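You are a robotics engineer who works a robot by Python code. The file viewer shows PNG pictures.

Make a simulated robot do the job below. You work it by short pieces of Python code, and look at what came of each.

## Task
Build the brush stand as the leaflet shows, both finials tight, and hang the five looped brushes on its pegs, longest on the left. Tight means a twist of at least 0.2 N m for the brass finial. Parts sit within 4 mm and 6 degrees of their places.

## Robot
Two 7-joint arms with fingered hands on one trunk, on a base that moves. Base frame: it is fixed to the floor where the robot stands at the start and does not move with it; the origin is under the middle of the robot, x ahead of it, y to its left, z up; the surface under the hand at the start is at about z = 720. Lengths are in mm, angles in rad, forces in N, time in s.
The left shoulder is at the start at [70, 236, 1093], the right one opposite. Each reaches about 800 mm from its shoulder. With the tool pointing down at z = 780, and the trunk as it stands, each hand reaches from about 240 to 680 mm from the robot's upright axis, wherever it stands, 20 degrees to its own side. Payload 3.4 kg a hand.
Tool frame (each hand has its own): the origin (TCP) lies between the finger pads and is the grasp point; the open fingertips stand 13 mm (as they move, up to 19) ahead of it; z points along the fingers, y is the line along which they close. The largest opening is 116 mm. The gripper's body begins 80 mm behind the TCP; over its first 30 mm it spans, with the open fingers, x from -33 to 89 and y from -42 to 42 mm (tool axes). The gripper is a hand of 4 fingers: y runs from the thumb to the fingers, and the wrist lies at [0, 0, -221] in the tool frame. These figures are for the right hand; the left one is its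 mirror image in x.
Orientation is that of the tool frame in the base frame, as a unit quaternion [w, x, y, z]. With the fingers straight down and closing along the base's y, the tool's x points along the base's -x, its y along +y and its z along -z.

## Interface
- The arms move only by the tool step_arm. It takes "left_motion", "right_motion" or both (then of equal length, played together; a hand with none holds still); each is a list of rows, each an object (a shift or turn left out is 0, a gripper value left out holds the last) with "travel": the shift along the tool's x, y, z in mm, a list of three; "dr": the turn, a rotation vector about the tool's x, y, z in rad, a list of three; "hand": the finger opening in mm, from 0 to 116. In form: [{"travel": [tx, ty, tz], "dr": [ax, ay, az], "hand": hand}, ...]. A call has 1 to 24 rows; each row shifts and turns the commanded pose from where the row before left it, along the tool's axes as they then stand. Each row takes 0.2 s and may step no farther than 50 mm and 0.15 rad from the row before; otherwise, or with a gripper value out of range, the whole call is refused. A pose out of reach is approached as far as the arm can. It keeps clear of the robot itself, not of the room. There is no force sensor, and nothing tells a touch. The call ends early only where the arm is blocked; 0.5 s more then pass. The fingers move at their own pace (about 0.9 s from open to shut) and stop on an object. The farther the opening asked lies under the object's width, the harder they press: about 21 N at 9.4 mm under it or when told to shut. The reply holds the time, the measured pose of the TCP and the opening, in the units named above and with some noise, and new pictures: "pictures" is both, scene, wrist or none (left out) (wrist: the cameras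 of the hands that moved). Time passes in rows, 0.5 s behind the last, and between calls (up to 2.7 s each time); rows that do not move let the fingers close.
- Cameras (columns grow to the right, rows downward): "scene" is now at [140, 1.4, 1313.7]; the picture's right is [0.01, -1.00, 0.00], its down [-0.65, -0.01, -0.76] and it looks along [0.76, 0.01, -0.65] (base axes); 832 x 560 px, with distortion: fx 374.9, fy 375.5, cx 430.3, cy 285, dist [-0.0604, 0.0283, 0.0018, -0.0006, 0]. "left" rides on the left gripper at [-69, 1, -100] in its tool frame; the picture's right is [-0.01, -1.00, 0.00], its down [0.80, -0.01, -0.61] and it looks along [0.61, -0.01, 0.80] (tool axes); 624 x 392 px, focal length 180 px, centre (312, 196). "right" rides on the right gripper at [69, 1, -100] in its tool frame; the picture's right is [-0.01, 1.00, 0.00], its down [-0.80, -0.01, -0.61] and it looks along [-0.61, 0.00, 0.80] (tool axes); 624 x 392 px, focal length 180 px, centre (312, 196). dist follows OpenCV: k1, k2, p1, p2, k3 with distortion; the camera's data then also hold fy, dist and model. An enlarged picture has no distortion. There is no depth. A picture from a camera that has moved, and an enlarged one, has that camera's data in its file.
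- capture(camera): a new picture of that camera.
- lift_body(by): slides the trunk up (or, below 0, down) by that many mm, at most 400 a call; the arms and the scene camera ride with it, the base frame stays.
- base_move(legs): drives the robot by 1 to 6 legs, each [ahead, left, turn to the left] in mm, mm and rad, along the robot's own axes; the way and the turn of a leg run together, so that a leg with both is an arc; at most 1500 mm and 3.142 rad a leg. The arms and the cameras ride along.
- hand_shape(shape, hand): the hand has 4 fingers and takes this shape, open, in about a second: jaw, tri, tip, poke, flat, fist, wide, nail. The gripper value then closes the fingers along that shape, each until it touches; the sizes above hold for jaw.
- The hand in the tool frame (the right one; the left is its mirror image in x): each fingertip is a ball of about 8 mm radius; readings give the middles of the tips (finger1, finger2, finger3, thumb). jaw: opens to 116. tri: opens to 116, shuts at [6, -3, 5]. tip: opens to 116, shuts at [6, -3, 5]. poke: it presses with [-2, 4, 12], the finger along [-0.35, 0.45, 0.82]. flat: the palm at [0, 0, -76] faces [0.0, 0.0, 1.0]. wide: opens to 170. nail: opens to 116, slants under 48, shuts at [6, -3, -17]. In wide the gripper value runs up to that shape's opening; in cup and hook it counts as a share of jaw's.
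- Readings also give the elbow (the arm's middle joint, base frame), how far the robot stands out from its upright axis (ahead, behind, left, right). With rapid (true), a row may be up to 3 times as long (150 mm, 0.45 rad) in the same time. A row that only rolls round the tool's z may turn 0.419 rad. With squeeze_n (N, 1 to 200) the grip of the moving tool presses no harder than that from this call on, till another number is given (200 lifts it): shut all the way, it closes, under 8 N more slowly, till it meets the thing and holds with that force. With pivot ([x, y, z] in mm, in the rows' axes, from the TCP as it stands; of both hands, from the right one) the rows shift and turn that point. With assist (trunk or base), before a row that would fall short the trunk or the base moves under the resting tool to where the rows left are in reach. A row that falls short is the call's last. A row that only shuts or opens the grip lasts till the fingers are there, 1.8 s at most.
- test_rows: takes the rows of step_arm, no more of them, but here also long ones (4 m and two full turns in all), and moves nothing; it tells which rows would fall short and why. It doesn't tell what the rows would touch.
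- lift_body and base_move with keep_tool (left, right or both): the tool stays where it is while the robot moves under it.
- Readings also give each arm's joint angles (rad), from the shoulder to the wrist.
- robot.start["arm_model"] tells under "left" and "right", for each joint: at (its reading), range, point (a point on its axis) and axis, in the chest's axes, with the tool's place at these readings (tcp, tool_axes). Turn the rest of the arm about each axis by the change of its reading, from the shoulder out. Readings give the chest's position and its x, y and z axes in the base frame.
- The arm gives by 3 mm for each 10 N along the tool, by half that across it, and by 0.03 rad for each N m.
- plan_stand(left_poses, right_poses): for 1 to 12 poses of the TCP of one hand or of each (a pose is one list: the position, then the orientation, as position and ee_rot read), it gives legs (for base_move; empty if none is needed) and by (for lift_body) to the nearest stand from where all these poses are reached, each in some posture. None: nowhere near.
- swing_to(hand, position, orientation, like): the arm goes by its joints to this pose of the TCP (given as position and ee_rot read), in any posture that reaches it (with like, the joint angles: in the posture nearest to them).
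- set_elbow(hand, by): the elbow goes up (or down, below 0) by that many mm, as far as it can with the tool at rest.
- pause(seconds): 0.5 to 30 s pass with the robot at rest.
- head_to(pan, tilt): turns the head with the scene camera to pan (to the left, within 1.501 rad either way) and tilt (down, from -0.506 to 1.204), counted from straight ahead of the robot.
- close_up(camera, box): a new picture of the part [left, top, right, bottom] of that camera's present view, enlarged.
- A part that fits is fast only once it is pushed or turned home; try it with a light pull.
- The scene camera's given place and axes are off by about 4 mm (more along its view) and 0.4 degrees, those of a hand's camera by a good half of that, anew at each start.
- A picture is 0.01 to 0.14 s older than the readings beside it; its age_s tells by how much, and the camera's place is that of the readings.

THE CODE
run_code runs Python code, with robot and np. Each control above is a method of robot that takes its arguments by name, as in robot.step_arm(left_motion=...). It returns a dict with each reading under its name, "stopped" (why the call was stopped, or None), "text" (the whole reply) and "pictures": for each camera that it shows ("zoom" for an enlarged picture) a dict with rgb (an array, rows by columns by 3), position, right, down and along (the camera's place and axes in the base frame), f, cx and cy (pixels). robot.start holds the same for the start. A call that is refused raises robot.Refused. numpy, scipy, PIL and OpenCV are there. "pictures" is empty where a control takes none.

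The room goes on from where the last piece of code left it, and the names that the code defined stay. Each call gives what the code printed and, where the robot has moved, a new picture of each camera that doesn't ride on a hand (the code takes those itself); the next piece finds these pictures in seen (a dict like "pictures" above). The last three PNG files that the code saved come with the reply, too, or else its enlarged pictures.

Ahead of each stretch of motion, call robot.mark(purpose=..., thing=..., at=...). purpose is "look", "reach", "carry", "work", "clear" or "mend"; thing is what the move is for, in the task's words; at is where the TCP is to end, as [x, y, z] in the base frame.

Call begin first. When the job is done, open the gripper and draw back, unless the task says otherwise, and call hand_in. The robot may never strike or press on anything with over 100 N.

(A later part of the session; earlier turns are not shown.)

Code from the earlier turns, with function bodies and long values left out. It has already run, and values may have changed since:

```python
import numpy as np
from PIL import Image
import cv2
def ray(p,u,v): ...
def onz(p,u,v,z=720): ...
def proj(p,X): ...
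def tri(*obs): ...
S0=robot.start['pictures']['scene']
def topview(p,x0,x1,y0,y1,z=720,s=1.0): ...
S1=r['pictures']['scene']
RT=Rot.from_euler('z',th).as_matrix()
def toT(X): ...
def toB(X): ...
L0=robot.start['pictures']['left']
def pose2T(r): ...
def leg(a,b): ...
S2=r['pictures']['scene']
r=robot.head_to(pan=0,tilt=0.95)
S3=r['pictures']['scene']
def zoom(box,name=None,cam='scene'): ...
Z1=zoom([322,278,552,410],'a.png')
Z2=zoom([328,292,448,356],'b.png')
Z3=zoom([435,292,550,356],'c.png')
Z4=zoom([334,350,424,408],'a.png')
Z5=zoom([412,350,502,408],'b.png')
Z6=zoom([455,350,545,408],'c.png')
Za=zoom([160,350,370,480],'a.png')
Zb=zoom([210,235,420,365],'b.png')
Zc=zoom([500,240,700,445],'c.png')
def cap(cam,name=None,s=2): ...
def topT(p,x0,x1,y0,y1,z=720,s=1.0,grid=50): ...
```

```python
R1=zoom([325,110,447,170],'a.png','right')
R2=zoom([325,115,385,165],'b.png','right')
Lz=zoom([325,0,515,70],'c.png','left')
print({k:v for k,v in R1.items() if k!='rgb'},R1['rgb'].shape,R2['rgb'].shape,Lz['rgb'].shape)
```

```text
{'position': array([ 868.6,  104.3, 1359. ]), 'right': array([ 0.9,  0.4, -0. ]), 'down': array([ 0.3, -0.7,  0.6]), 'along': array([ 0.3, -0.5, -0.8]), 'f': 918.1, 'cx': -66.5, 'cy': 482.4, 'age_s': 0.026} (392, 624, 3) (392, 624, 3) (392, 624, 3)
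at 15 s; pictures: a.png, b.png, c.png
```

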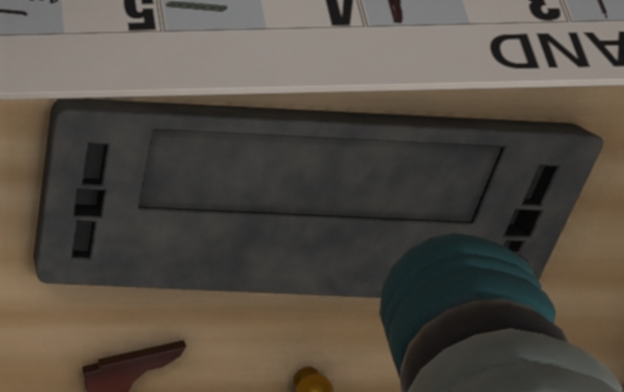

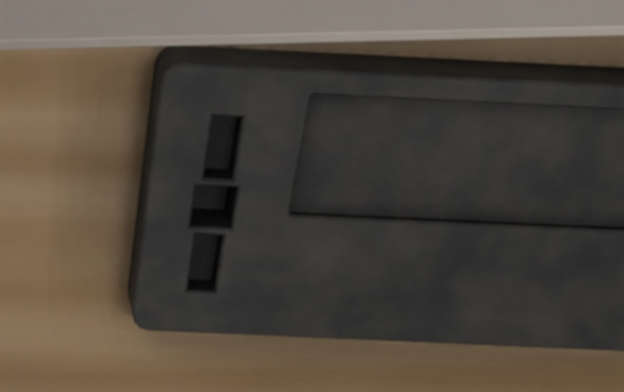

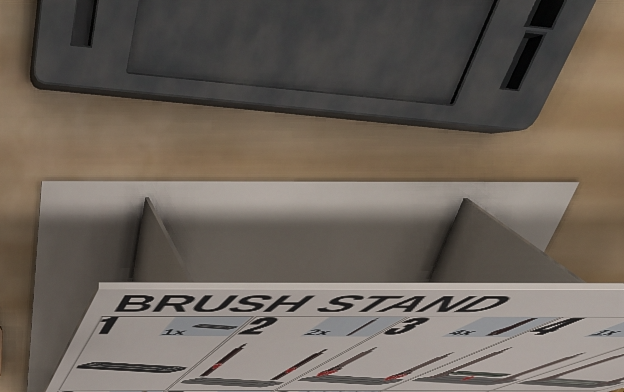

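```python
def triT(*obs):
    X,e=tri(*obs);return toT(X),np.round(e,1)
def onzT(p,u,v,z=720): return toT(onz(p,u,v,z))
print(triT((R2,212,114),(Lz,518,89)))
print(triT((R2,243,116),(Lz,501,88)))
print(triT((R2,235,180),(Lz,527,34)))
print(triT((R2,204,178),(Lz,545,35)))
print(triT((R2,310,93),(Lz,453,104)))
print(triT((R1,504,146),(Lz,127,73)))
print(triT((R1,557,167),(Lz,70,45)))
for uv in [(194,184),(239,186),(233,228),(189,226),(193,233),(224,235),(216,292),(186,291),(289,213)]: print(uv,onzT(R2,*uv,748))
for uv in [(519,208),(543,210),(531,237),(505,236),(473,221)]: print(uv,onzT(R1,*uv,748))
print('leaf top',triT((Lz,99,283),(Z1,14,58)))
print('leaf foot',onzT(Lz,42,181,722),onzT(Lz,579,182,722))
print(robot.test_rows(right_motion=[{'travel':[-100,0,400]}])['text'])
```

```text
(array([371.4, 528.9, 745.5]), array([1.8, 1.8]))
(array([371.8, 541.9, 747. ]), array([1.7, 1.7]))
(array([398.2, 541. , 749.2]), array([1.4, 1.4]))
(array([398. , 527.6, 747.5]), array([1.5, 1.5]))
(array([363.4, 569.7, 744.7]), array([1.9, 1.9]))
(array([377.7, 802.9, 743.6]), array([2.2, 2.2]))
(array([391.8, 843.8, 742.8]), array([1.8, 1.8]))
(194, 184) [398.8 523.6 748. ]
(239, 186) [399.9 543.4 748. ]
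(233, 228) [418.9 542.7 748. ]
(189, 226) [417.8 522.9 748. ]
(193, 233) [421. 525. 748.]
(224, 235) [422.1 539.  748. ]
(216, 292) [449.2 537.9 748. ]
(186, 291) [448.5 524.  748. ]
(289, 213) [412.3 566.9 748. ]
(519, 208) [415.8 825.8 748. ]
(543, 210) [417.4 842.7 748. ]
(531, 237) [436.6 841.9 748. ]
(505, 236) [435.7 823.6 748. ]
(473, 221) [424.6 797.7 748. ]
leaf top (array([280.3, 852.5, 984.1]), array([0., 0.]))
leaf foot [321.  853.3 722. ] [322.8 432.9 722. ]
right hand would fall short: row 1 (row 1: the arm is stretched; short by 38.0 mm and 0.0 rad; the last pose is in reach with the trunk moved by -100.0 mm; with assist the robot looks for a place from which the rows are in reach)
right fingertips at the last pose, as now bent (base frame): [[990.0, -2.0, 855.0], [1006.0, -37.0, 855.0], [887.0, -94.0, 855.0], [871.0, -59.0, 855.0]]
at 15 s; pictures: scene
```

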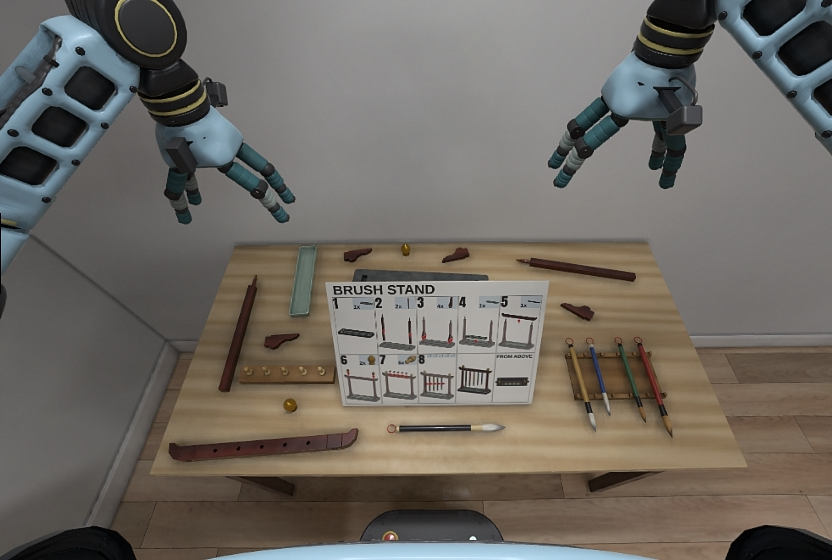

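```python
P1=zoom([505,240,645,290],'a.png')
P2=zoom([545,290,615,335],'b.png')
P3=zoom([250,320,320,365],'c.png')
print(P1['f'],P2['f'],P3['f'])
```

```text
2166.3 4330.1 4340.3
at 15 s; pictures: a.png, b.png, c.png
```

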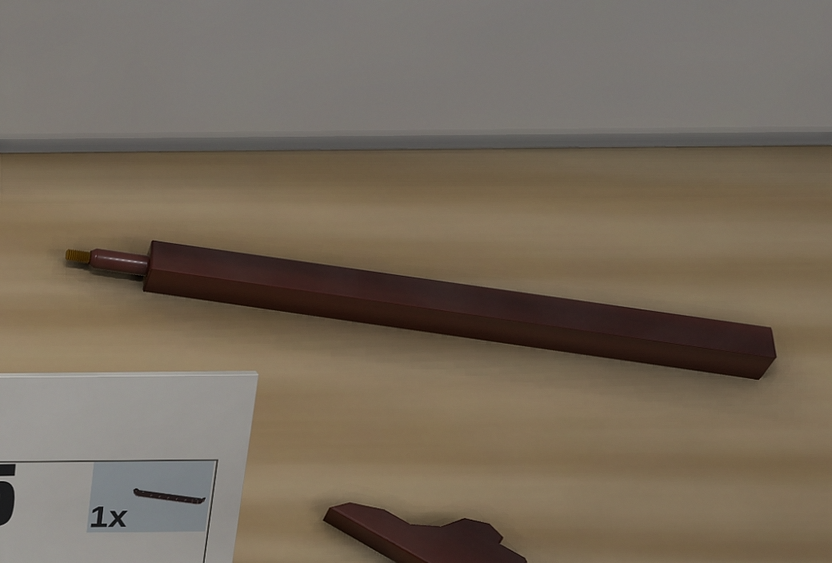

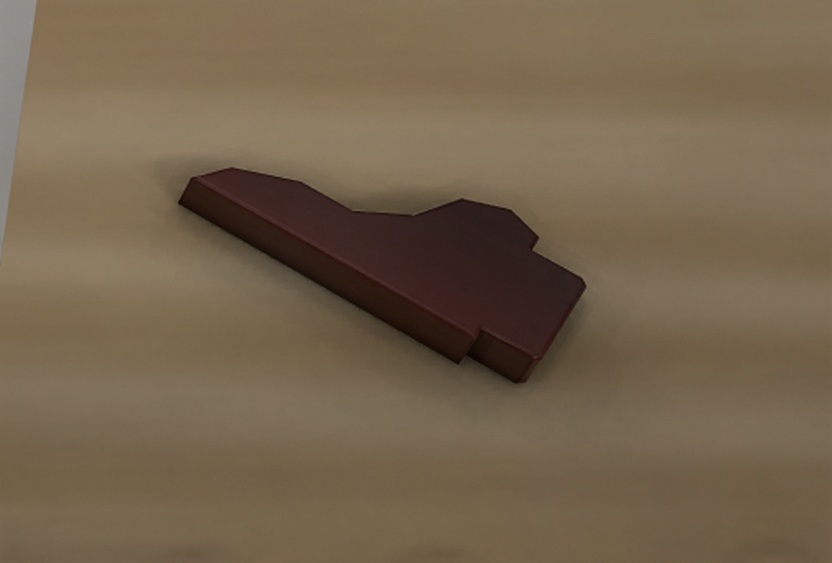

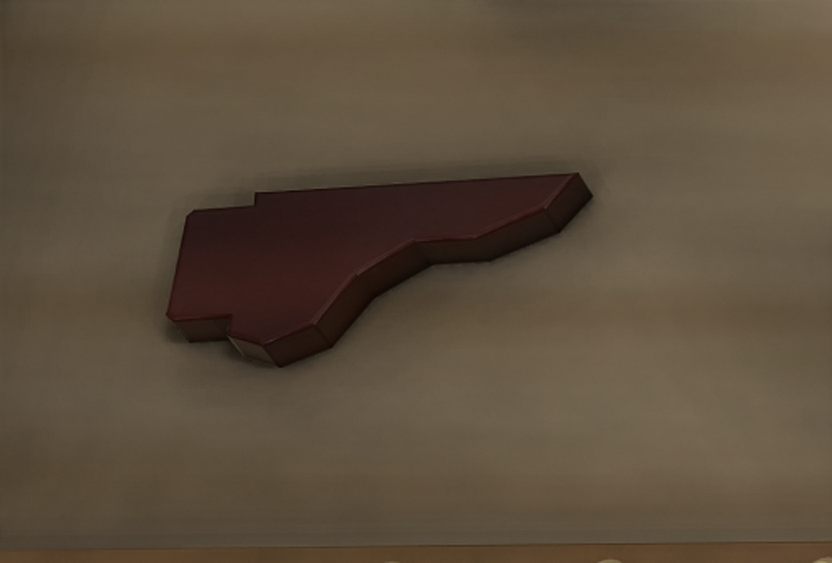

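```python
P4=zoom([235,355,340,420],'a.png')
P5=zoom([205,268,285,398],'b.png')
P6=zoom([335,235,480,285],'c.png')
print(P4['f'],P5['f'],P6['f'])
```

```text
2883.4 1595.5 2142.3
at 15 s; pictures: a.png, b.png, c.png
```

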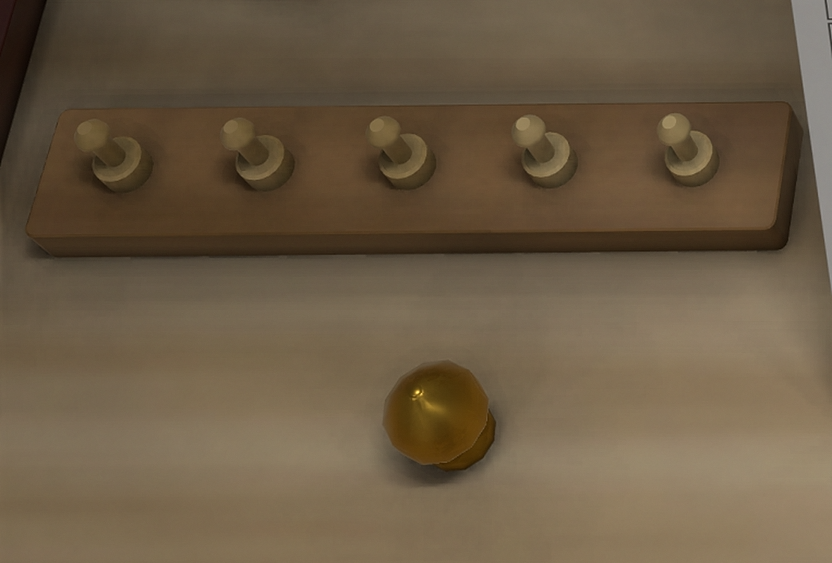

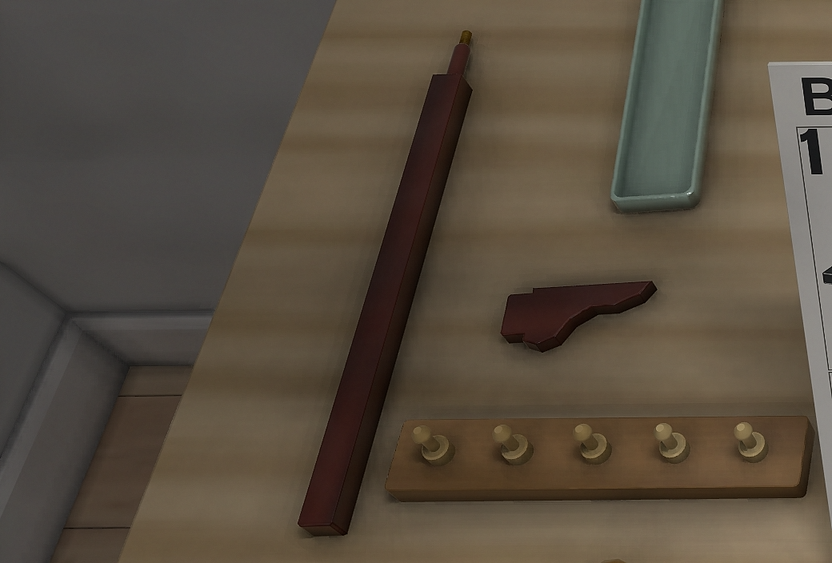

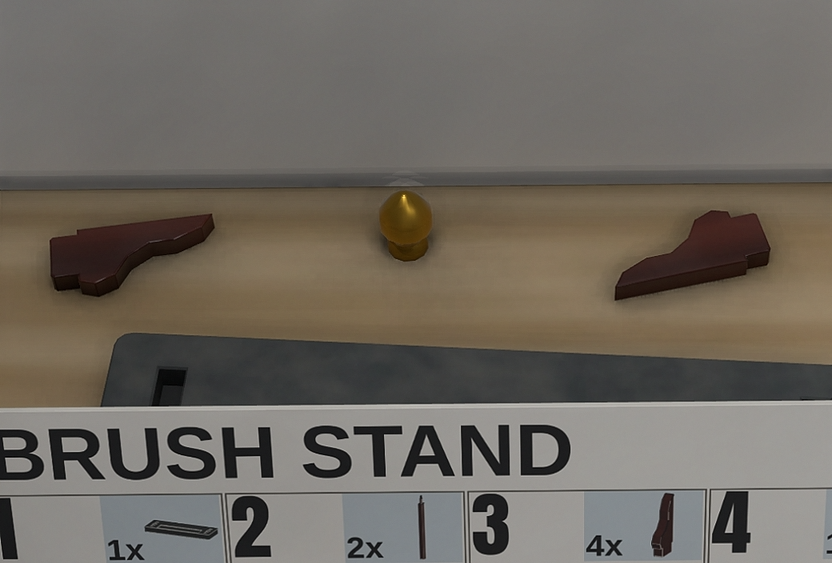

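```python
print('postR top face',[onzT(P1,*uv,738) for uv in [(153,240),(149,267),(776,357),(771,327)]],'bottom',[onzT(P1,*uv,720) for uv in [(143,291),(759,379)]],'tip',[onzT(P1,*uv,729) for uv in [(66,256),(91,259)]])
print('postL top face',[onzT(P5,*uv,738) for uv in [(432,75),(460,74),(332,525),(298,524)]],'bottom',[onzT(P5,*uv,720) for uv in [(473,88),(347,534)]],'tip',[onzT(P5,*uv,729) for uv in [(467,31),(463,45)]])
B=np.array([onzT(P3,*uv,732) for uv in [(578,174),(256,193),(255,207),(190,211),(168,317),(230,315),(229,334),(263,345),(314,323),(356,275),(415,241),(477,237),(545,208)]])
print(B, onzT(P3,593,196,720))
e1=(B[0]-B[1]);e1/=np.linalg.norm(e1);e2=np.cross(e1,[0,0,1]);print(np.c_[(B-B[1])@e1,(B-B[1])@e2])
B=np.array([onzT(P2,*uv,732) for uv in [(194,177),(474,335),(481,324),(538,358),(586,284),(533,250),(538,237),(512,210),(463,199),(414,215),(353,211),(301,182),(233,167)]])
print(B, onzT(P2,179,203,720))
e1=(B[0]-B[1]);e1/=np.linalg.norm(e1);e2=np.cross(e1,[0,0,1]);print(np.c_[(B-B[1])@e1,(B-B[1])@e2])
print('finial',onzT(P4,462,440,722),[onzT(P4,*uv,745) for uv in [(384,415),(490,412)]],[onzT(P4,417,393,z) for z in (750,755,760)])
print('holder',[onzT(P4,*uv,736) for uv in [(62,110),(27,236),(776,230),(790,102)]],onzT(P4,786,249,720))
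for z in (745,765,770): print('peg',z,[onzT(P4,*uv,z) for uv in [(91,134),(237,133),(383,131),(528,130),(674,128)]])
print([onzT(P4,*uv,745) for uv in [(665,152),(712,152)]],[onzT(P4,*uv,765) for uv in [(657,128),(691,128)]])
print('rail',[onzT(Za,*uv,738) for uv in [(222,419),(315,411),(407,402),(499,394),(591,386),(152,401),(141,455),(664,353),(665,405),(721,348),(719,401),(39,394),(781,327)]])
print('railholes',[onzT(Za,*uv,729) for uv in [(119,461),(695,408)]],onzT(Za,668,414,720))
print('tray',[onzT(Zb,*uv,734) for uv in [(361,72),(428,69),(397,335),(320,337)]],onzT(Zb,398,345,720))
```

```text
postR top face [array([543.4, 369.2, 738. ]), array([526.5, 373.9, 738. ]), array([471.7,  89. , 738. ]), array([489.3,  85.6, 738. ])] bottom [array([526. , 372.9, 720. ]), array([472. ,  88.7, 720. ])] tip [array([540.8, 410.3, 729. ]), array([538.9, 398.3, 729. ])]
postL top face [array([ 449.3, 1146.4,  738. ]), array([ 450. , 1129.1,  738. ]), array([ 161.1, 1117. ,  738. ]), array([ 161.7, 1134.9,  738. ])] bottom [array([ 451.9, 1128.3,  720. ]), array([ 162.7, 1117.6,  720. ])] tip [array([ 490.6, 1139.1,  729. ]), array([ 479.3, 1138.6,  729. ])]
[[ 306.7  981.6  732. ]
 [ 302.3 1048.9  732. ]
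 [ 299.  1048.3  732. ]
 [ 298.1 1061.8  732. ]
 [ 273.5 1060.1  732. ]
 [ 273.9 1047.3  732. ]
 [ 269.6 1046.4  732. ]
 [ 267.  1038.8  732. ]
 [ 272.  1029.4  732. ]
 [ 283.  1023.2  732. ]
 [ 290.9 1012.7  732. ]
 [ 291.8  999.9  732. ]
 [ 298.6  987.   732. ]] [307.8 982.1 720. ]
[[ 67.4   0. ]
 [  0.    0. ]
 [  0.4   3.3]
 [-13.1   3.4]
 [-13.   28.1]
 [ -0.2  28.5]
 [  0.3  32.9]
 [  7.8  35.9]
 [ 17.5  31.5]
 [ 24.3  20.9]
 [ 35.4  13.7]
 [ 48.3  13.6]
 [ 61.6   7.7]]
[[392.5 312.1 732. ]
 [351.3 259.3 732. ]
 [354.1 257.1 732. ]
 [345.4 246.7 732. ]
 [364.2 231.4 732. ]
 [373.1 240.8 732. ]
 [376.4 238.9 732. ]
 [383.5 242.9 732. ]
 [386.5 253.1 732. ]
 [382.3 265.1 732. ]
 [383.4 278.5 732. ]
 [391.1 288.4 732. ]
 [395.1 302.8 732. ]] [393.1 311.9 720. ]
[[ 67.   -0. ]
 [  0.    0. ]
 [ -0.    3.6]
 [-13.5   3.1]
 [-14.1  27.4]
 [ -1.2  28.5]
 [ -0.6  32.4]
 [  6.9  35.5]
 [ 16.8  31.5]
 [ 23.6  20.9]
 [ 34.9  13.5]
 [ 47.4  13.5]
 [ 61.3   7.8]]
finial [125.2 960.9 722. ] [array([125.1, 975.7, 745. ]), array([125.9, 946.3, 745. ])] [array([129.6, 965.9, 750. ]), array([128., 964., 755.]), array([126.4, 962.1, 760. ])]
holder [array([ 219.9, 1097.1,  736. ]), array([ 180.6, 1095.8,  736. ]), array([181.9, 876.6, 736. ]), array([221.9, 878.4, 736. ])] [182.2 877.1 720. ]
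peg 745 [array([ 208.5, 1081.4,  745. ]), array([ 208.7, 1038.3,  745. ]), array([209.2, 995.2, 745. ]), array([209.4, 952.3, 745. ]), array([209.9, 909.1, 745. ])]
peg 765 [array([ 200. , 1070.9,  765. ]), array([ 200.2, 1028.8,  765. ]), array([200.7, 986.8, 765. ]), array([200.9, 944.9, 765. ]), array([201.4, 902.8, 765. ])]
peg 770 [array([ 197.9, 1068.3,  770. ]), array([ 198.1, 1026.4,  770. ]), array([198.6, 984.7, 770. ]), array([198.8, 943.1, 770. ]), array([199.3, 901.3, 770. ])]
[array([202.4, 910.5, 745. ]), array([202.4, 896.6, 745. ])] [array([201.4, 907.8, 765. ]), array([201.4, 897.9, 765. ])]
rail [array([  32.2, 1099.9,  738. ]), array([  36., 1052.,  738.]), array([  40.4, 1004.5,  738. ]), array([ 44.2, 956.6, 738. ]), array([ 48.1, 908.3, 738. ]), array([  41.2, 1140.1,  738. ]), array([  14.9, 1136.2,  738. ]), array([ 64.8, 872. , 738. ]), array([ 38.5, 867.3, 738. ]), array([ 67.4, 841.5, 738. ]), array([ 40.4, 838.9, 738. ]), array([  44.9, 1201.6,  738. ]), array([ 78.2, 810.2, 738. ])]
railholes [array([  13.6, 1152. ,  729. ]), array([ 38.9, 853.3, 729. ])] [ 37.7 869.6 720. ]
tray [array([ 590.6, 1034.9,  734. ]), array([593.4, 985.6, 734. ]), array([362.4, 965.5, 734. ]), array([ 361. , 1015.5,  734. ])] [363.2 968.7 720. ]
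at 15 s; pictures: none, as the robot has not moved
```

```python
lib=r'''
import numpy as np, cv2
from scipy.spatial.transform import Rotation as Rot, Slerp
AM=robot.start['arm_model']
def U(v): v=np.array(v,float);return v/np.linalg.norm(v)
def rv(v): return Rot.from_rotvec(np.array(v,float)).as_matrix()
def Rx(d): return rv([np.radians(d),0,0])
def Ry(d): return rv([0,np.radians(d),0])
def Rz(d): return rv([0,0,np.radians(d)])
def logR(R): return Rot.from_matrix(R).as_rotvec()
def q2R(q): return Rot.from_quat([q[1],q[2],q[3],q[0]]).as_matrix()
def R2q(R): x=Rot.from_matrix(R).as_quat();return [float(x[3]),float(x[0]),float(x[1]),float(x[2])]
def ortho(M):
    u,s,vt=np.linalg.svd(np.array(M,float));return u@vt
def frame(z,x):
    z=U(z);x=np.array(x,float);x=U(x-z*(x@z));return np.c_[x,np.cross(z,x),z]
def tcp(h,r=None):
    r=r or ST
    return toT(r[h+'_position']),RT.T@q2R(r[h+'_ee_rot'])
def chest(r=None):
    r=r or ST
    return toT(r['chest position']),RT.T@ortho(np.array(r['chest axes']).T)
def fk(h,q,C):
    m=AM[h];R=np.eye(3);t=np.zeros(3);P=[];A=[]
    for i in range(7):
        p=R@np.array(m['point'][i])+t;a=R@U(m['axis'][i]);P.append(p);A.append(a)
        Ri=rv(a*(q[i]-m['at'][i]));R=Ri@R;t=Ri@(t-p)+p
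    p=R@np.array(m['tcp'])+t;Rt=R@ortho(np.array(m['tool_axes']).T)
    c,Rc=C
    return Rc@p+c,Rc@Rt,np.array(P)@Rc.T+c,np.array(A)@Rc.T
def ik(h,q0,p,R,C,it=60,w=None):
    q=np.array(q0,float);rg=np.array(AM[h]['range'])
    for k in range(it):
        pp,RR,P,A=fk(h,q,C)
        e=np.r_[(p-pp)/300,logR(R@RR.T)]
        if np.linalg.norm(e)<1e-3: break
        J=np.r_[np.cross(A,pp-P).T/300,A.T]
        free=np.ones(7)
        for _ in range(3):
            Jf=J*free;dq=Jf.T@np.linalg.solve(Jf@Jf.T+1e-3*np.eye(6),e)
            bad=((q+dq<rg[:,0])&(dq<0)&(q<=rg[:,0]+1e-3))|((q+dq>rg[:,1])&(dq>0)&(q>=rg[:,1]-1e-3))
            if not bad.any(): break
            free[bad]=0
        dq*=min(1,0.3/max(1e-9,np.abs(dq).max()))
        q=np.clip(q+dq,rg[:,0],rg[:,1])
    pp,RR,P,A=fk(h,q,C)
    return q,np.linalg.norm(p-pp),np.linalg.norm(logR(R@RR.T))
def seg(a,b,r,n=6): return [np.r_[np.array(a)+(np.array(b)-np.array(a))*t,r] for t in np.linspace(0,1,n)]
def handballs(h,gap):
    s=1 if h=='right' else -1;B=[]
    for x in(-19,19):
        for y in(-1,1):
            B+=seg([x,y*28,-85],[x,y*(gap/4+22),-38],14,3)+seg([x,y*(gap/4+22),-38],[x,y*(gap/2+8),5],9,4)
    for x in(-12,12):
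        for y in(-20,20): B+=seg([x,y,-98],[x,y,-112],23,2)
    B+=[np.r_[69*s,y,-106,20] for y in(-8,8)]+seg([0,0,-135],[0,0,-180],36,3)+[np.r_[0,0,-221,52]]
    return np.array(B)
def handpts(h,p,R,gap=60):
    B=handballs(h,gap);B[:,:3]=B[:,:3]@R.T+p;return B
def armpts(h,q,C):
    p,R,P,A=fk(h,q,C)
    return np.array(seg(P[1],P[3],55,6)+seg(P[3],P[5],48,8)+[np.r_[P[3],60]])
def boxd(X,c,R,hs):
    d=np.abs((X-np.array(c))@R)-np.array(hs);return np.linalg.norm(np.maximum(d,0),axis=1)+np.minimum(d.max(1),0)
OBS={'leaf':([207,643,852],Ry(29.1),[3,211,152]),'strut':([268,643,790],np.eye(3),[35,135,70]),'wall':([730,600,1000],np.eye(3),[100,2000,1000]),'wallL':([300,1900,1000],np.eye(3),[2000,100,1000]),'table':([305,620,700],np.eye(3),[312,625,20]),'base':([418,683,733],Rz(-3.3),[58,180,13])}
def clear(B,skip=()):
    return {n:float((boxd(B[:,:3],*o)-B[:,3]).min()) for n,o in OBS.items() if n not in skip}
def mkpath(p0,R0,g0,wps,v=42,w=0.13,ease=True,blend=40):
    # wps: list of (p,R,gap); gives one pose per row on a path with rounded corners
    K=[(np.array(p0,float),R0,g0)]
    for x in wps: K.append((np.array(x[0],float),K[-1][1] if x[1] is None else x[1],K[-1][2] if len(x)<3 or x[2] is None else x[2]))
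    P=[];Q=[];G=[]
    for a,b in zip(K[:-1],K[1:]):
        d=logR(b[1]@a[1].T);n=max(2,int(np.ceil(max(np.linalg.norm(b[0]-a[0]),np.linalg.norm(d)*300)/2)))
        for t in np.arange(n)/n: P.append(a[0]+t*(b[0]-a[0]));Q.append(R2q(rv(d*t)@a[1]));G.append(a[2]+t*(b[2]-a[2]))
    P.append(K[-1][0]);Q.append(R2q(K[-1][1]));G.append(K[-1][2])
    P=np.array(P);Q=np.array(Q);G=np.array(G)
    for i in range(1,len(Q)):
        if Q[i]@Q[i-1]<0: Q[i]*=-1
    N=len(P);m=int(blend/2);P2=P.copy();Q2=Q.copy()
    for i in range(N):
        k=min(m,i,N-1-i);P2[i]=P[i-k:i+k+1].mean(0);Q2[i]=U(Q[i-k:i+k+1].mean(0))
    ds=np.maximum(np.linalg.norm(np.diff(P2,axis=0),axis=1)/v,2*np.linalg.norm(np.diff(Q2,axis=0),axis=1)/w)+1e-9
    s=np.r_[0,np.cumsum(ds)];L=s[-1]
    if ease and L>1.5:
        n=int(np.ceil(L+1.4));vel=np.ones(n);vel[0]=0.55;vel[-1]=0.35;
        if n>3: vel[-2]=0.75
    else: n=max(1,int(np.ceil(L)));vel=np.ones(n)
    ss=np.cumsum(vel)/vel.sum()*L
    out=[]
    for x in ss:
        out.append((np.array([np.interp(x,s,P2[:,j]) for j in range(3)]),q2R(U([np.interp(x,s,Q2[:,j]) for j in range(4)])),float(np.interp(x,s,G))))
    return out
def torows(p,R,path):
    rows=[]
    for pp,RR,g in path:
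        rows.append({'travel':[float(x) for x in R.T@(pp-p)],'dr':[float(x) for x in logR(R.T@RR)],'hand':float(g)});p,R=pp,RR
    return rows
def sim(h,path,C=None,q=None,skip=('table',),show=True,held=None):
    C=C or chest();q=np.array(ST[h+'_joint angles']) if q is None else q
    worst={};err=0;Qs=[]
    for i,(p,R,g) in enumerate(path):
        q,ep,er=ik(h,q,p,R,C);err=max(err,ep,er*200);Qs.append(q)
        parts=[('hand',handpts(h,p,R,g)),('arm',armpts(h,q,C))]
        if held is not None:
            B=np.array(held,float);B[:,:3]=B[:,:3]@R.T+p;parts.append(('held',B))
        for nm,B in parts:
            for n,d in clear(B,skip if nm=='hand' else ()).items():
                if d<worst.get((nm,n),(1e9,))[0]: worst[(nm,n)]=(round(d),i)
    if show: print(h,len(path),'rows; ik err',round(err,1),'q',np.round(q,2).tolist(),'elbow',fk(h,q,C)[2][3],{k[0]+'-'+k[1]:x for k,x in worst.items() if x[0]<60})
    return q
'''
open('lib1.py','w').write(lib);exec(lib)
ST=robot.pause(seconds=0.5) if False else r
for h in('left','right'):
    p,R,P,A=fk(h,ST[h+'_joint angles'],chest());print(p,tcp(h)[0],logR(R@tcp(h)[1].T)*1000,P[3],toT(ST[h+'_elbow']))
L3=cap('left')
def robf(p,r):
    x,y,a=r['robot x, y, heading'];M=Rz(np.degrees(a));q=dict(p)
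    q['position']=(np.array(p['position'])-[x,y,0])@M
    for k in('right','down','along'): q[k]=np.array(p[k])@M
    return q
a=robf(L0,robot.start);b=robf(L3,ST)
print(tri((a,678/2,400/2),(b,668/2,350/2)),tri((a,755/2,400/2),(b,730/2,350/2)))
Image.fromarray(zoom([300,150,420,300],None,'left')['rgb']).save('a.png')
```

```text
[ 243.2  918.2 1208.9] [ 245.5  918.9 1208.6] [ 1.5 -3.1  0.9] [  13.1 1074.7 1305.3] [  10.5 1077.7 1307.2]
[ 249.   427.9 1260.3] [ 250.6  429.3 1260. ] [-0.5 -2.9 -0.1] [  31.9  256.7 1353.2] [  32.3  256.1 1353. ]
(array([-36. , 111.7, 287.8]), [2.220620269612502, 2.2206202696125152]) (array([-24. , -89.1, 301.3]), [4.684410174048847, 4.684410174048803])
at 15 s; pictures: a.png
```

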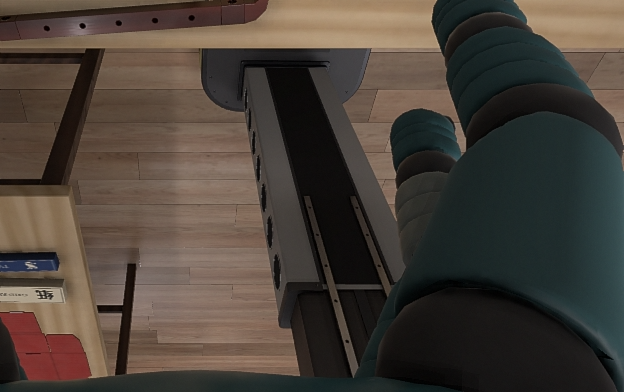

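```python
import time
lib=r'''
from scipy.optimize import least_squares
CAL={'scene':np.zeros(6),'left':np.zeros(6),'right':np.zeros(6)}
def tag(p,cam): p['cam']=cam;return p
def camT(p,cal=None):
    c=(cal or CAL)[p['cam']]
    if '_M' not in p: p['_M']=RT.T@ortho(np.c_[p['right'],p['down'],p['along']]);p['_o']=toT(p['position'])
    return p['_o']+p['_M']@c[:3],p['_M']@rv(c[3:]/1000)
def norm_xy(p,uv):
    uv=np.atleast_2d(np.array(uv,float));f=p['f'];fy=p.get('fy',f)
    if p.get('dist') is not None:
        K=np.array([[f,0,p['cx']],[0,fy,p['cy']],[0,0,1]])
        return cv2.undistortPointsIter(uv[None],K,np.array(p['dist'],float),None,None,(3,100,1e-9)).reshape(-1,2)
    return (uv-[p['cx'],p['cy']])/[f,fy]
def RAY(p,u,v):
    o,M=camT(p);return o,U(M@np.r_[norm_xy(p,[u,v])[0],1])
def ON(p,u,v,z,n=(0,0,1)):
    o,d=RAY(p,u,v);n=np.array(n,float);return o+d*(z-o@n)/(d@n)
def PR(p,X):
    o,M=camT(p);q=dict(p);q.update(position=o,right=M[:,0],down=M[:,1],along=M[:,2]);return proj(q,X)
def TRI(*obs):
    A=np.zeros((3,3));b=np.zeros(3);R=[RAY(*o) for o in obs]
    for o,d in R: M=np.eye(3)-np.outer(d,d);A+=M;b+=M@o
    X=np.linalg.solve(A,b);return X,np.round([np.linalg.norm(np.cross(X-o,d)) for o,d in R],1)
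def zoom(box,name=None,cam='scene'):
    W,H=(832,560) if cam=='scene' else (624,392)
    b=[int(round(x)) for x in box];b=[max(0,b[0]),max(0,b[1]),min(W,b[2]),min(H,b[3])]
    p=tag(robot.close_up(camera=cam,box=b)['pictures']['zoom'],cam)
    if name: Image.fromarray(p['rgb']).save(name)
    return p
def cap(cam,name=None,s=1.5):
    p=tag(robot.capture(camera=cam)['pictures'][cam],cam)
    if name:
        im=Image.fromarray(p['rgb']);im.resize((int(im.width*s),int(im.height*s)),Image.LANCZOS).save(name)
    return p
def look(cam,X,size,name=None):
    # enlarged picture about the point X, about size mm wide
    p=cap(cam);u,v=PR(p,X)[0];o,M=camT(p);w=max(8,size*p['f']/((np.array(X)-o)@M[:,2])/2);a=p['rgb'].shape[0]/p['rgb'].shape[1]
    return zoom([u-w,v-w*a,u+w,v+w*a],name,cam)
def warp(p,o,ex,ey,w,h,s):
    a,b=np.meshgrid(np.arange(int(w*s))/s,np.arange(int(h*s))/s)
    X=np.array(o)+a.reshape(-1,1)*ex+b.reshape(-1,1)*ey
    uv=PR(p,X).reshape(*a.shape,2).astype(np.float32)
    oo,M=camT(p);uv[(((X-oo)@M[:,2])<=0).reshape(a.shape)]=-99
    return cv2.remap(p['rgb'],uv[...,0],uv[...,1],cv2.INTER_CUBIC),uv
'''
open('lib2.py','w').write(lib);exec(lib)
for p in [S0,S1,S2,S3,Z1,Z2,Z3,Z4,Z5,Z6,Za,Zb,Zc,P1,P2,P3,P4,P5,P6]: tag(p,'scene')
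for p in [L0,L3,Lz]: tag(p,'left')
for p in [R1,R2]: tag(p,'right')
LO=np.array([280,853,984.]);LX=np.array([0,-1,0.]);LY=U([133-280,0,720-984])
Rl=zoom([300,20,540,130],None,'right');Ll=zoom([325,75,560,140],None,'left')
ref,uvref=warp(Z1,LO,LX,LY,421,302,1.5)
def gray(im): return cv2.cvtColor(im,cv2.COLOR_RGB2GRAY).astype(np.float32)
gref=gray(ref)
GP=cv2.goodFeaturesToTrack(cv2.GaussianBlur(gref,(0,0),2),70,0.02,35)[:,0].astype(int)
GP=[g for g in GP if 26<g[0]<gref.shape[1]-27 and 26<g[1]<gref.shape[0]-27]
FE=[]
def leafmatch(p,sr=30,thr=0.8,blur=1.5):
    pad=int(sr+5);im,uv=warp(p,LO-LX*pad/1.5-LY*pad/1.5,LX,LY,421+2*pad/1.5,302+2*pad/1.5,1.5)
    g=cv2.GaussianBlur(gray(im),(0,0),1.0);gr=cv2.GaussianBlur(gref,(0,0),blur);out=[]
    for i,(x,y) in enumerate(GP):
        t=gr[y-25:y+26,x-25:x+26];s=g[y+pad-25-sr:y+pad+26+sr,x+pad-25-sr:x+pad+26+sr]
        m=cv2.matchTemplate(s,t,cv2.TM_CCOEFF_NORMED);b,a=np.unravel_index(m.argmax(),m.shape)
        if m.max()<thr or not(0<a<2*sr and 0<b<2*sr): continue
        da=0.5*(m[b,a-1]-m[b,a+1])/(m[b,a-1]-2*m[b,a]+m[b,a+1]);db=0.5*(m[b-1,a]-m[b+1,a])/(m[b-1,a]-2*m[b,a]+m[b+1,a])
        X=LO+LX*(x+a+da-sr)/1.5+LY*(y+b+db-sr)/1.5
        out.append((p,'lf%d'%i,*PR(p,X)[0]))
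    return out
for n,p in dict(Z1=Z1,S0=S0,S1=S1,S2=S2,Rl=Rl,Ll=Ll).items():
    o=leafmatch(p,blur=1.0 if n=='Z1' else 2.2,thr=0.72);print(n,len(o),len(GP));FE+=o
Image.fromarray(np.vstack([np.hstack([warp(p,LO,LX,LY,421,302,1.2)[0] for p in ps]) for ps in [(Z1,S0,S1),(S2,Rl,Ll)]])).save('a.png')
```

```text
Z1 61 61
S0 28 61
S1 11 61
S2 61 61
Rl 58 61
Ll 55 61
at 15 s; pictures: a.png
```

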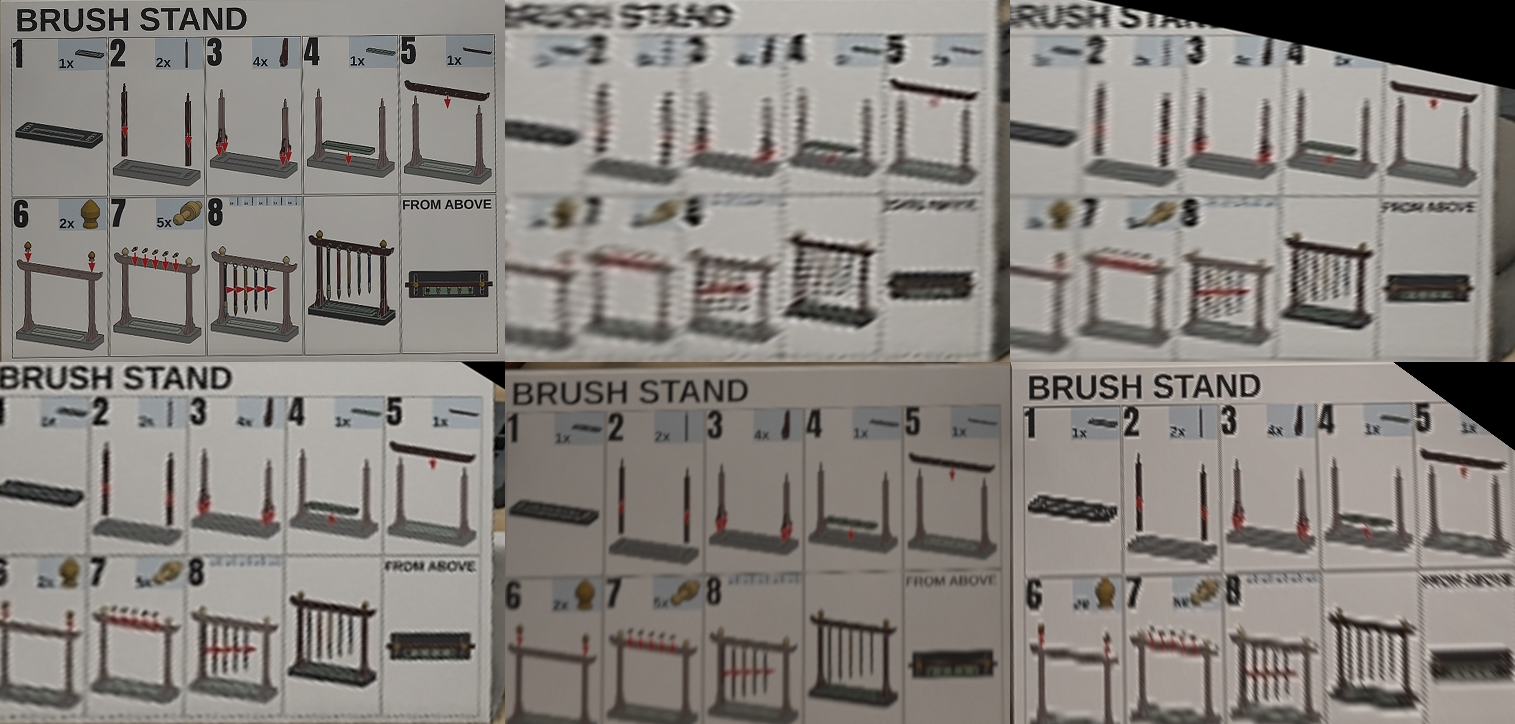

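```python
print([p['position'] for p in (Z1,Z2,Z3,S3)],[1000*p['along'] for p in (Z1,Z2,Z3,S3)])
print([p['position'] for p in (R1,R2,Rl)],[1000*p['along'] for p in (R1,R2,Rl)])
FE=[f for f in FE if f[0] is not S0 and f[0] is not S1]
for p in (S0,S1):
    o=leafmatch(p,sr=55,blur=3,thr=0.8);print(len(o));FE+=o
lib=r'''
from scipy.sparse import lil_matrix
PT={};ZPLANE={}
PSIG={'scene':(0.3,0.6),'left':(0.3,1.0),'right':(0.3,1.0)}
def BA(show=True):
    global PT
    from collections import Counter
    cnt=Counter(f[1] for f in FE);F=[f for f in FE if cnt[f[1]]>1]
    ids=sorted({f[1] for f in F});cams=['scene','left','right']
    pics=[];
    for f in F:
        camT(f[0])
        if not any(f[0] is p for p in pics): pics.append(f[0])
    grp=[];gi=[]
    for p in pics:
        for j,g in enumerate(grp):
            if g['cam']==p['cam'] and np.linalg.norm(g['_o']-p['_o'])<1e-6 and np.abs(g['_M']-p['_M']).max()<1e-6: gi.append(j);break
        else: grp.append(p);gi.append(len(grp)-1)
    pi=np.array([gi[[k for k,p in enumerate(pics) if p is f[0]][0]] for f in F]);ci=np.array([cams.index(g['cam']) for g in grp]);xi=np.array([ids.index(f[1]) for f in F])
    xy=np.array([norm_xy(f[0],f[2:4])[0] for f in F]);sg=np.array([max(0.7/f[0]['f'],0.0005)*(2 if f[1][:2]=='lf' else 1.3) for f in F])
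    X0=np.array([TRI(*[(f[0],f[2],f[3]) for f in F if f[1]==i])[0] for i in ids])
    Ms=np.array([g['_M'] for g in grp]);os_=np.array([g['_o'] for g in grp]);ng=len(grp)
    prior=np.array([[3,3,5,6,6,6],[2,2,3,4,4,4],[2,2,3,4,4,4]],float)
    ps=np.array([[PSIG[g['cam']][0]]*3+[PSIG[g['cam']][1]]*3 for g in grp])
    zi=[(k,ZPLANE[i]) for k,i in enumerate(ids) if i in ZPLANE]
    def res(x):
        c=x[:18].reshape(3,6);d=x[19:19+6*ng].reshape(ng,6);X=x[19+6*ng:].reshape(-1,3);t=c[ci]+d
        o=os_+np.einsum('nij,nj->ni',Ms,t[:,:3]);M=Ms@Rot.from_rotvec(t[:,3:]/1000).as_matrix()
        Y=np.einsum('nji,nj->ni',M[pi],X[xi]-o[pi])
        e=(Y[:,:2]/Y[:,2:]-xy)/sg[:,None];e=e/(1+(e*e).sum(1,keepdims=True)/9)**0.25
        return np.r_[e.ravel(),(c/prior).ravel(),(d/ps).ravel(),x[18]/5,[(X[k,2]-720-x[18]-z)/0.4 for k,z in zi]]
    x0=np.r_[np.concatenate([CAL[c] for c in cams]),0,np.zeros(6*ng),X0.ravel()]
    s=least_squares(res,x0,method='lm' if len(x0)<700 else 'trf',max_nfev=20*len(x0) if len(x0)<700 else 12)
    cov=np.linalg.inv(s.jac.T@s.jac);sd=np.sqrt(np.diag(cov))
    for k,c in enumerate(cams):
        CAL[c]=s.x[6*k:6*k+6].copy()
        if show: print(c,CAL[c],'+-',sd[6*k:6*k+6])
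    PT=dict(zip(ids,s.x[19+6*ng:].reshape(-1,3)))
    e=np.linalg.norm(s.fun[:2*len(F)].reshape(-1,2),axis=1)
    if show: print('table z',round(720+s.x[18],1),'+-',round(sd[18],1),'rms',round(float(np.sqrt((e**2).mean())),2),'bad',[(F[k][1],F[k][0]['cam'],round(e[k],1)) for k in np.argsort(-e)[:4]])
    return s
'''
open('lib3.py','w').write(lib);exec(lib)
def add(p,**k):
    for n,uv in k.items(): FE.append((p,n,uv[0],uv[1]))
add(R2,sRf1=(212,114),sRf2=(243,116),sRf3=(235,180),sRf4=(204,178),rec1=(310,93));add(Lz,sRf1=(518,89),sRf2=(501,88),sRf3=(527,34),sRf4=(545,35),rec1=(453,104),rec2=(127,73),sLf1=(70,45));add(R1,rec2=(504,146),sLf1=(557,167))
s=BA()
print({k:v for k,v in PT.items() if k[:2]!='lf'})
```

```text
[array([ 935.7,  484.8, 1551.8]), array([ 935.7,  484.8, 1551.8]), array([ 935.7,  484.8, 1551.8]), array([ 935.7,  484.8, 1551.8])] [array([ 250.6, -523.7, -814.2]), array([ 250.6, -523.7, -814.2]), array([ 250.6, -523.7, -814.2]), array([ 250.6, -523.7, -814.2])]
[array([ 868.6,  104.3, 1359. ]), array([ 868.6,  104.3, 1359. ]), array([ 868.6,  104.3, 1359. ])] [array([ 255.4, -548.6, -796.1]), array([ 255.4, -548.6, -796.1]), array([ 255.4, -548.6, -796.1])]
59
57
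scene [-0.2 -1.8 -0.8 -8.4 -2.   3.6] +- [1.7 1.7 1.5 1.6 1.9 1.1]
left [-0.7  2.3  2.8 -1.   0.1  1.3] +- [1.2 1.4 1.7 2.3 2.  2.3]
right [ 1.9 -0.3  0.3  1.1  0.7  5.3] +- [1.2 1.4 1.5 2.1 2.4 1.9]
table z 720.0 +- 5.0 rms 1.02 bad [('lf26', 'left', np.float64(10.7)), ('lf37', 'scene', np.float64(7.7)), ('lf12', 'scene', np.float64(7.0)), ('lf16', 'scene', np.float64(6.5))]
{'rec1': array([360. , 572.6, 749.7]), 'rec2': array([374.8, 803.9, 749.4]), 'sLf1': array([388.6, 844.3, 748.7]), 'sRf1': array([367.8, 532. , 750.4]), 'sRf2': array([368.3, 545. , 751.8]), 'sRf3': array([394.5, 543.9, 753.7]), 'sRf4': array([394.2, 530.6, 752.1])}
at 15 s; pictures: none, as the robot has not moved
```

```python
def postline(p,uvs,z=738):
    c=np.array([ON(p,*uv,z) for uv in uvs]);top=(c[0]+c[1])/2;bot=(c[2]+c[3])/2;return bot,U(top-bot),np.linalg.norm(top-bot)
bR,eR,l=postline(P1,[(153,240),(149,267),(776,357),(771,327)]);print(bR,eR,l)
bL,eL,l=postline(P5,[(432,75),(460,74),(332,525),(298,524)]);print(bL,eL,l)
DN=np.array([0,0,-1.]);UP=-DN
for (rx,ry,cz) in [(-50,650,1180),(-50,650,1220),(-40,640,1200)]:
    C=(np.array([rx,ry,cz],float),np.eye(3));c0=chest();print('---',C[0])
    for h,b,e,sock,zd in [('right',bR,eR,[406,536,750],[0.058,1,0]),('left',bL,eL,[423,836,750],[-0.058,-1,0])]:
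        s=1 if h=='right' else -1
        p0,R0=tcp(h);p0=p0-c0[0]+C[0]
        g=b+e*165;g[2]=735;Rg=frame(DN,s*e)
        pa=mkpath(p0,R0,116,[(g+UP*100,Rg,50),(g,Rg,50)]);q=sim(h,pa,C)
        Ri=frame(zd,s*UP);pi_=np.array(sock)+UP*165
        pa=mkpath(g,Rg,18,[(g+UP*60,Rg),(pi_+UP*50-U(zd)*60,Ri),(pi_+UP*20,Ri),(pi_-UP*22,Ri)]);q=sim(h,pa,C,q,held=seg([-165*s,0,5],[166*s,0,5],11,12))
```

```text
[469.6  93.2 738. ] [ 0.2  1.  -0. ] 287.3992346811541
[ 156.7 1129.2  738. ] [1. 0. 0.] 287.1467688153244
--- [ -50.  650. 1180.]
right 17 rows; ik err 0.1 q [0.98, 0.67, -1.19, 0.76, 1.26, -1.25, 0.25] elbow [ 215.2  265.2 1061.5] {}
right 17 rows; ik err 0.1 q [0.38, 0.76, -0.7, 1.37, 2.53, -1.19, -0.29] elbow [114.9 239.3 991.8] {'held-table': (-3, 16), 'held-base': (-19, 16)}
left 12 rows; ik err 0.0 q [0.52, 1.38, -1.09, 1.55, 1.39, -1.01, 1.77] elbow [  65.7 1150.  1121.3] {}
left 21 rows; ik err 0.0 q [0.72, 0.8, -1.07, 0.98, 2.78, -1.51, -0.44] elbow [ 164.7 1063.9 1032. ] {'held-table': (-3, 20), 'held-base': (-19, 20)}
--- [ -50.  650. 1220.]
right 17 rows; ik err 0.2 q [0.97, 0.52, -1.19, 0.48, 1.27, -1.15, 0.12] elbow [ 230.   301.5 1088.2] {}
right 17 rows; ik err 0.2 q [0.37, 0.66, -0.69, 1.2, 2.48, -1.27, -0.37] elbow [ 119.4  261.1 1016. ] {'held-table': (-3, 16), 'held-base': (-19, 16)}
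left 13 rows; ik err 0.0 q [0.48, 1.28, -1.1, 1.43, 1.36, -0.96, 1.74] elbow [  75.6 1141.1 1136.3] {}
left 21 rows; ik err 0.0 q [0.68, 0.65, -0.98, 0.74, 2.66, -1.62, -0.5] elbow [ 176.  1031.9 1050.4] {'held-table': (-3, 20), 'held-base': (-19, 20)}
--- [ -40.  640. 1200.]
right 17 rows; ik err 0.1 q [0.94, 0.67, -1.2, 0.8, 1.25, -1.21, 0.29] elbow [ 219.4  254.8 1073. ] {}
right 17 rows; ik err 0.1 q [0.35, 0.73, -0.73, 1.35, 2.53, -1.17, -0.34] elbow [ 121.3  234.7 1005.2] {'held-table': (-3, 16), 'held-base': (-19, 16)}
left 13 rows; ik err 0.0 q [0.49, 1.37, -1.12, 1.5, 1.41, -0.95, 1.74] elbow [  75.4 1138.9 1136. ] {}
left 21 rows; ik err 0.0 q [0.7, 0.79, -1.1, 0.92, 2.79, -1.55, -0.5] elbow [ 173.  1051.2 1047.1] {'held-table': (-3, 20), 'held-base': (-19, 20)}
at 15 s; pictures: none, as the robot has not moved
```

```python
def mark(purpose,thing,at): robot.mark(purpose=purpose,thing=thing,at=[float(x) for x in toB(at)])
mark('reach','posts',[500,255,835])
r=robot.base_move(legs=[leg(pose2T(ST),[-48,650,0])]);print(r['stopped'],pose2T(r))
r=robot.head_to(pan=0,tilt=1.1);ST=r
S4=tag(r['pictures']['scene'],'scene')
print(r['text'])
Q1=look('scene',[410,683,746],420,'a.png')
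Q2=look('scene',[500,240,730],380,'b.png')
```

```text
None [-52.6 649.4  -0. ]
time: 18.3
left_position: [1420.7, 67.6, 1208.1]
left_ee_rot: [-0.001, 0.532, 0.847, 0.001]
left_finger_gap: 116.0
left_shape: jaw
left_fingertips: [[-19.2, 65.8, 4.3], [18.8, 66.2, 5.0], [18.7, -65.8, 5.3], [-19.2, -66.2, 4.5]]
left_joint angles: [1.262, 0.813, -0.901, 1.627, 1.363, -2.014, 2.265]
left_elbow: [1459.6, 348.5, 1303.7]
right_position: [983.8, -151.6, 1259.3]
right_ee_rot: [-0.001, 0.533, 0.846, 0.0]
right_finger_gap: 116.0
right_shape: jaw
right_fingertips: [[19.2, 66.2, 5.2], [-19.1, 65.4, 4.5], [-19.1, -66.0, 4.8], [18.6, -66.4, 5.3]]
right_joint angles: [1.524, 0.726, -1.094, 1.527, 1.508, -2.014, -0.794]
right_elbow: [729.3, -28.1, 1353.8]
trunk travel left (down, up): [-858.0, 82.0]
robot x, y, heading: [963.7, 410.3, -1.124]
stands out: [600.0, 263.0, 496.0, 474.0]
chest position: [966.6, 405.0, 1351.2]
chest axes: [[0.4335, -0.9012, -0.0033], [0.9012, 0.4335, -0.0001], [0.0016, -0.003, 1.0]]
head pan, tilt: [0.002, 1.101]
at 18 s; pictures: scene, a.png, b.png
```

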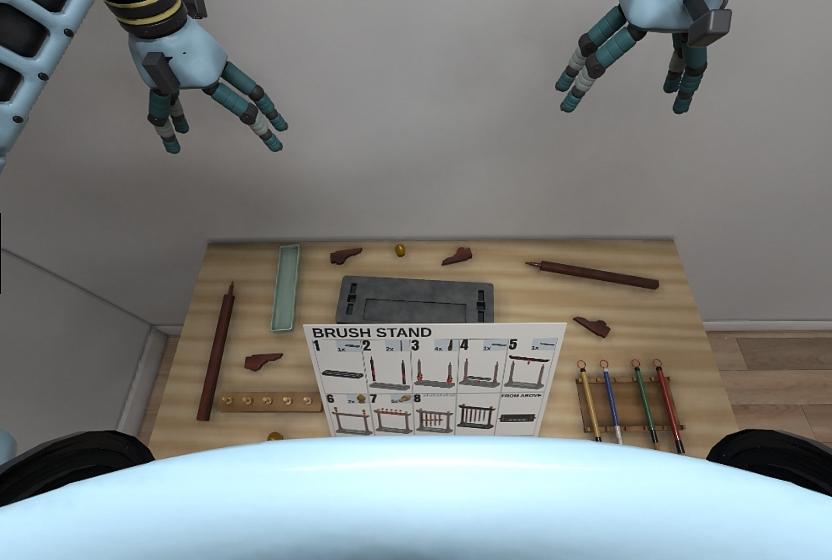

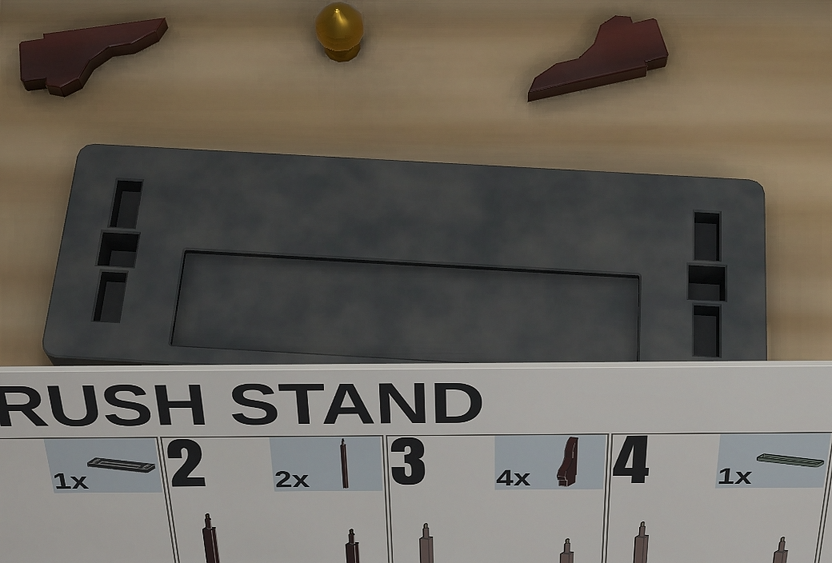

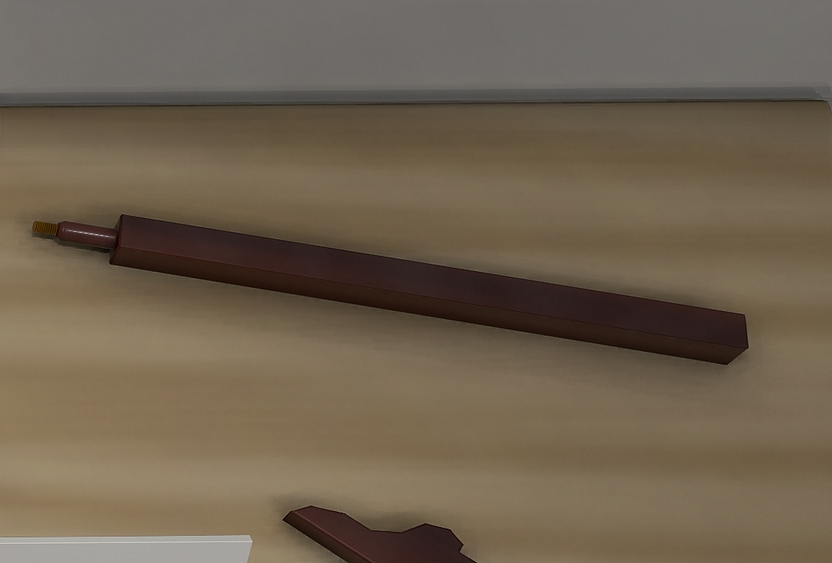

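```python
def bright(im,g=0.6): return (255*(im/255.)**g).astype(np.uint8)
def sv(name,*ps,g=0.7):
    ims=[bright(p['rgb'] if isinstance(p,dict) else p,g) for p in ps];H=max(i.shape[0] for i in ims)
    Image.fromarray(np.hstack([np.pad(i,((0,H-i.shape[0]),(0,0),(0,0))) for i in ims])).save(name)
Q3=look('scene',[408,536,750],150);Q4=look('scene',[425,836,750],150)
sv('a.png',Q3);sv('b.png',Q4)
Q5=look('left',[410,683,746],420);Q6=look('right',[410,683,746],420)
sv('c.png',Q5,Q6)
```

```text
at 18 s; pictures: a.png, b.png, c.png
```

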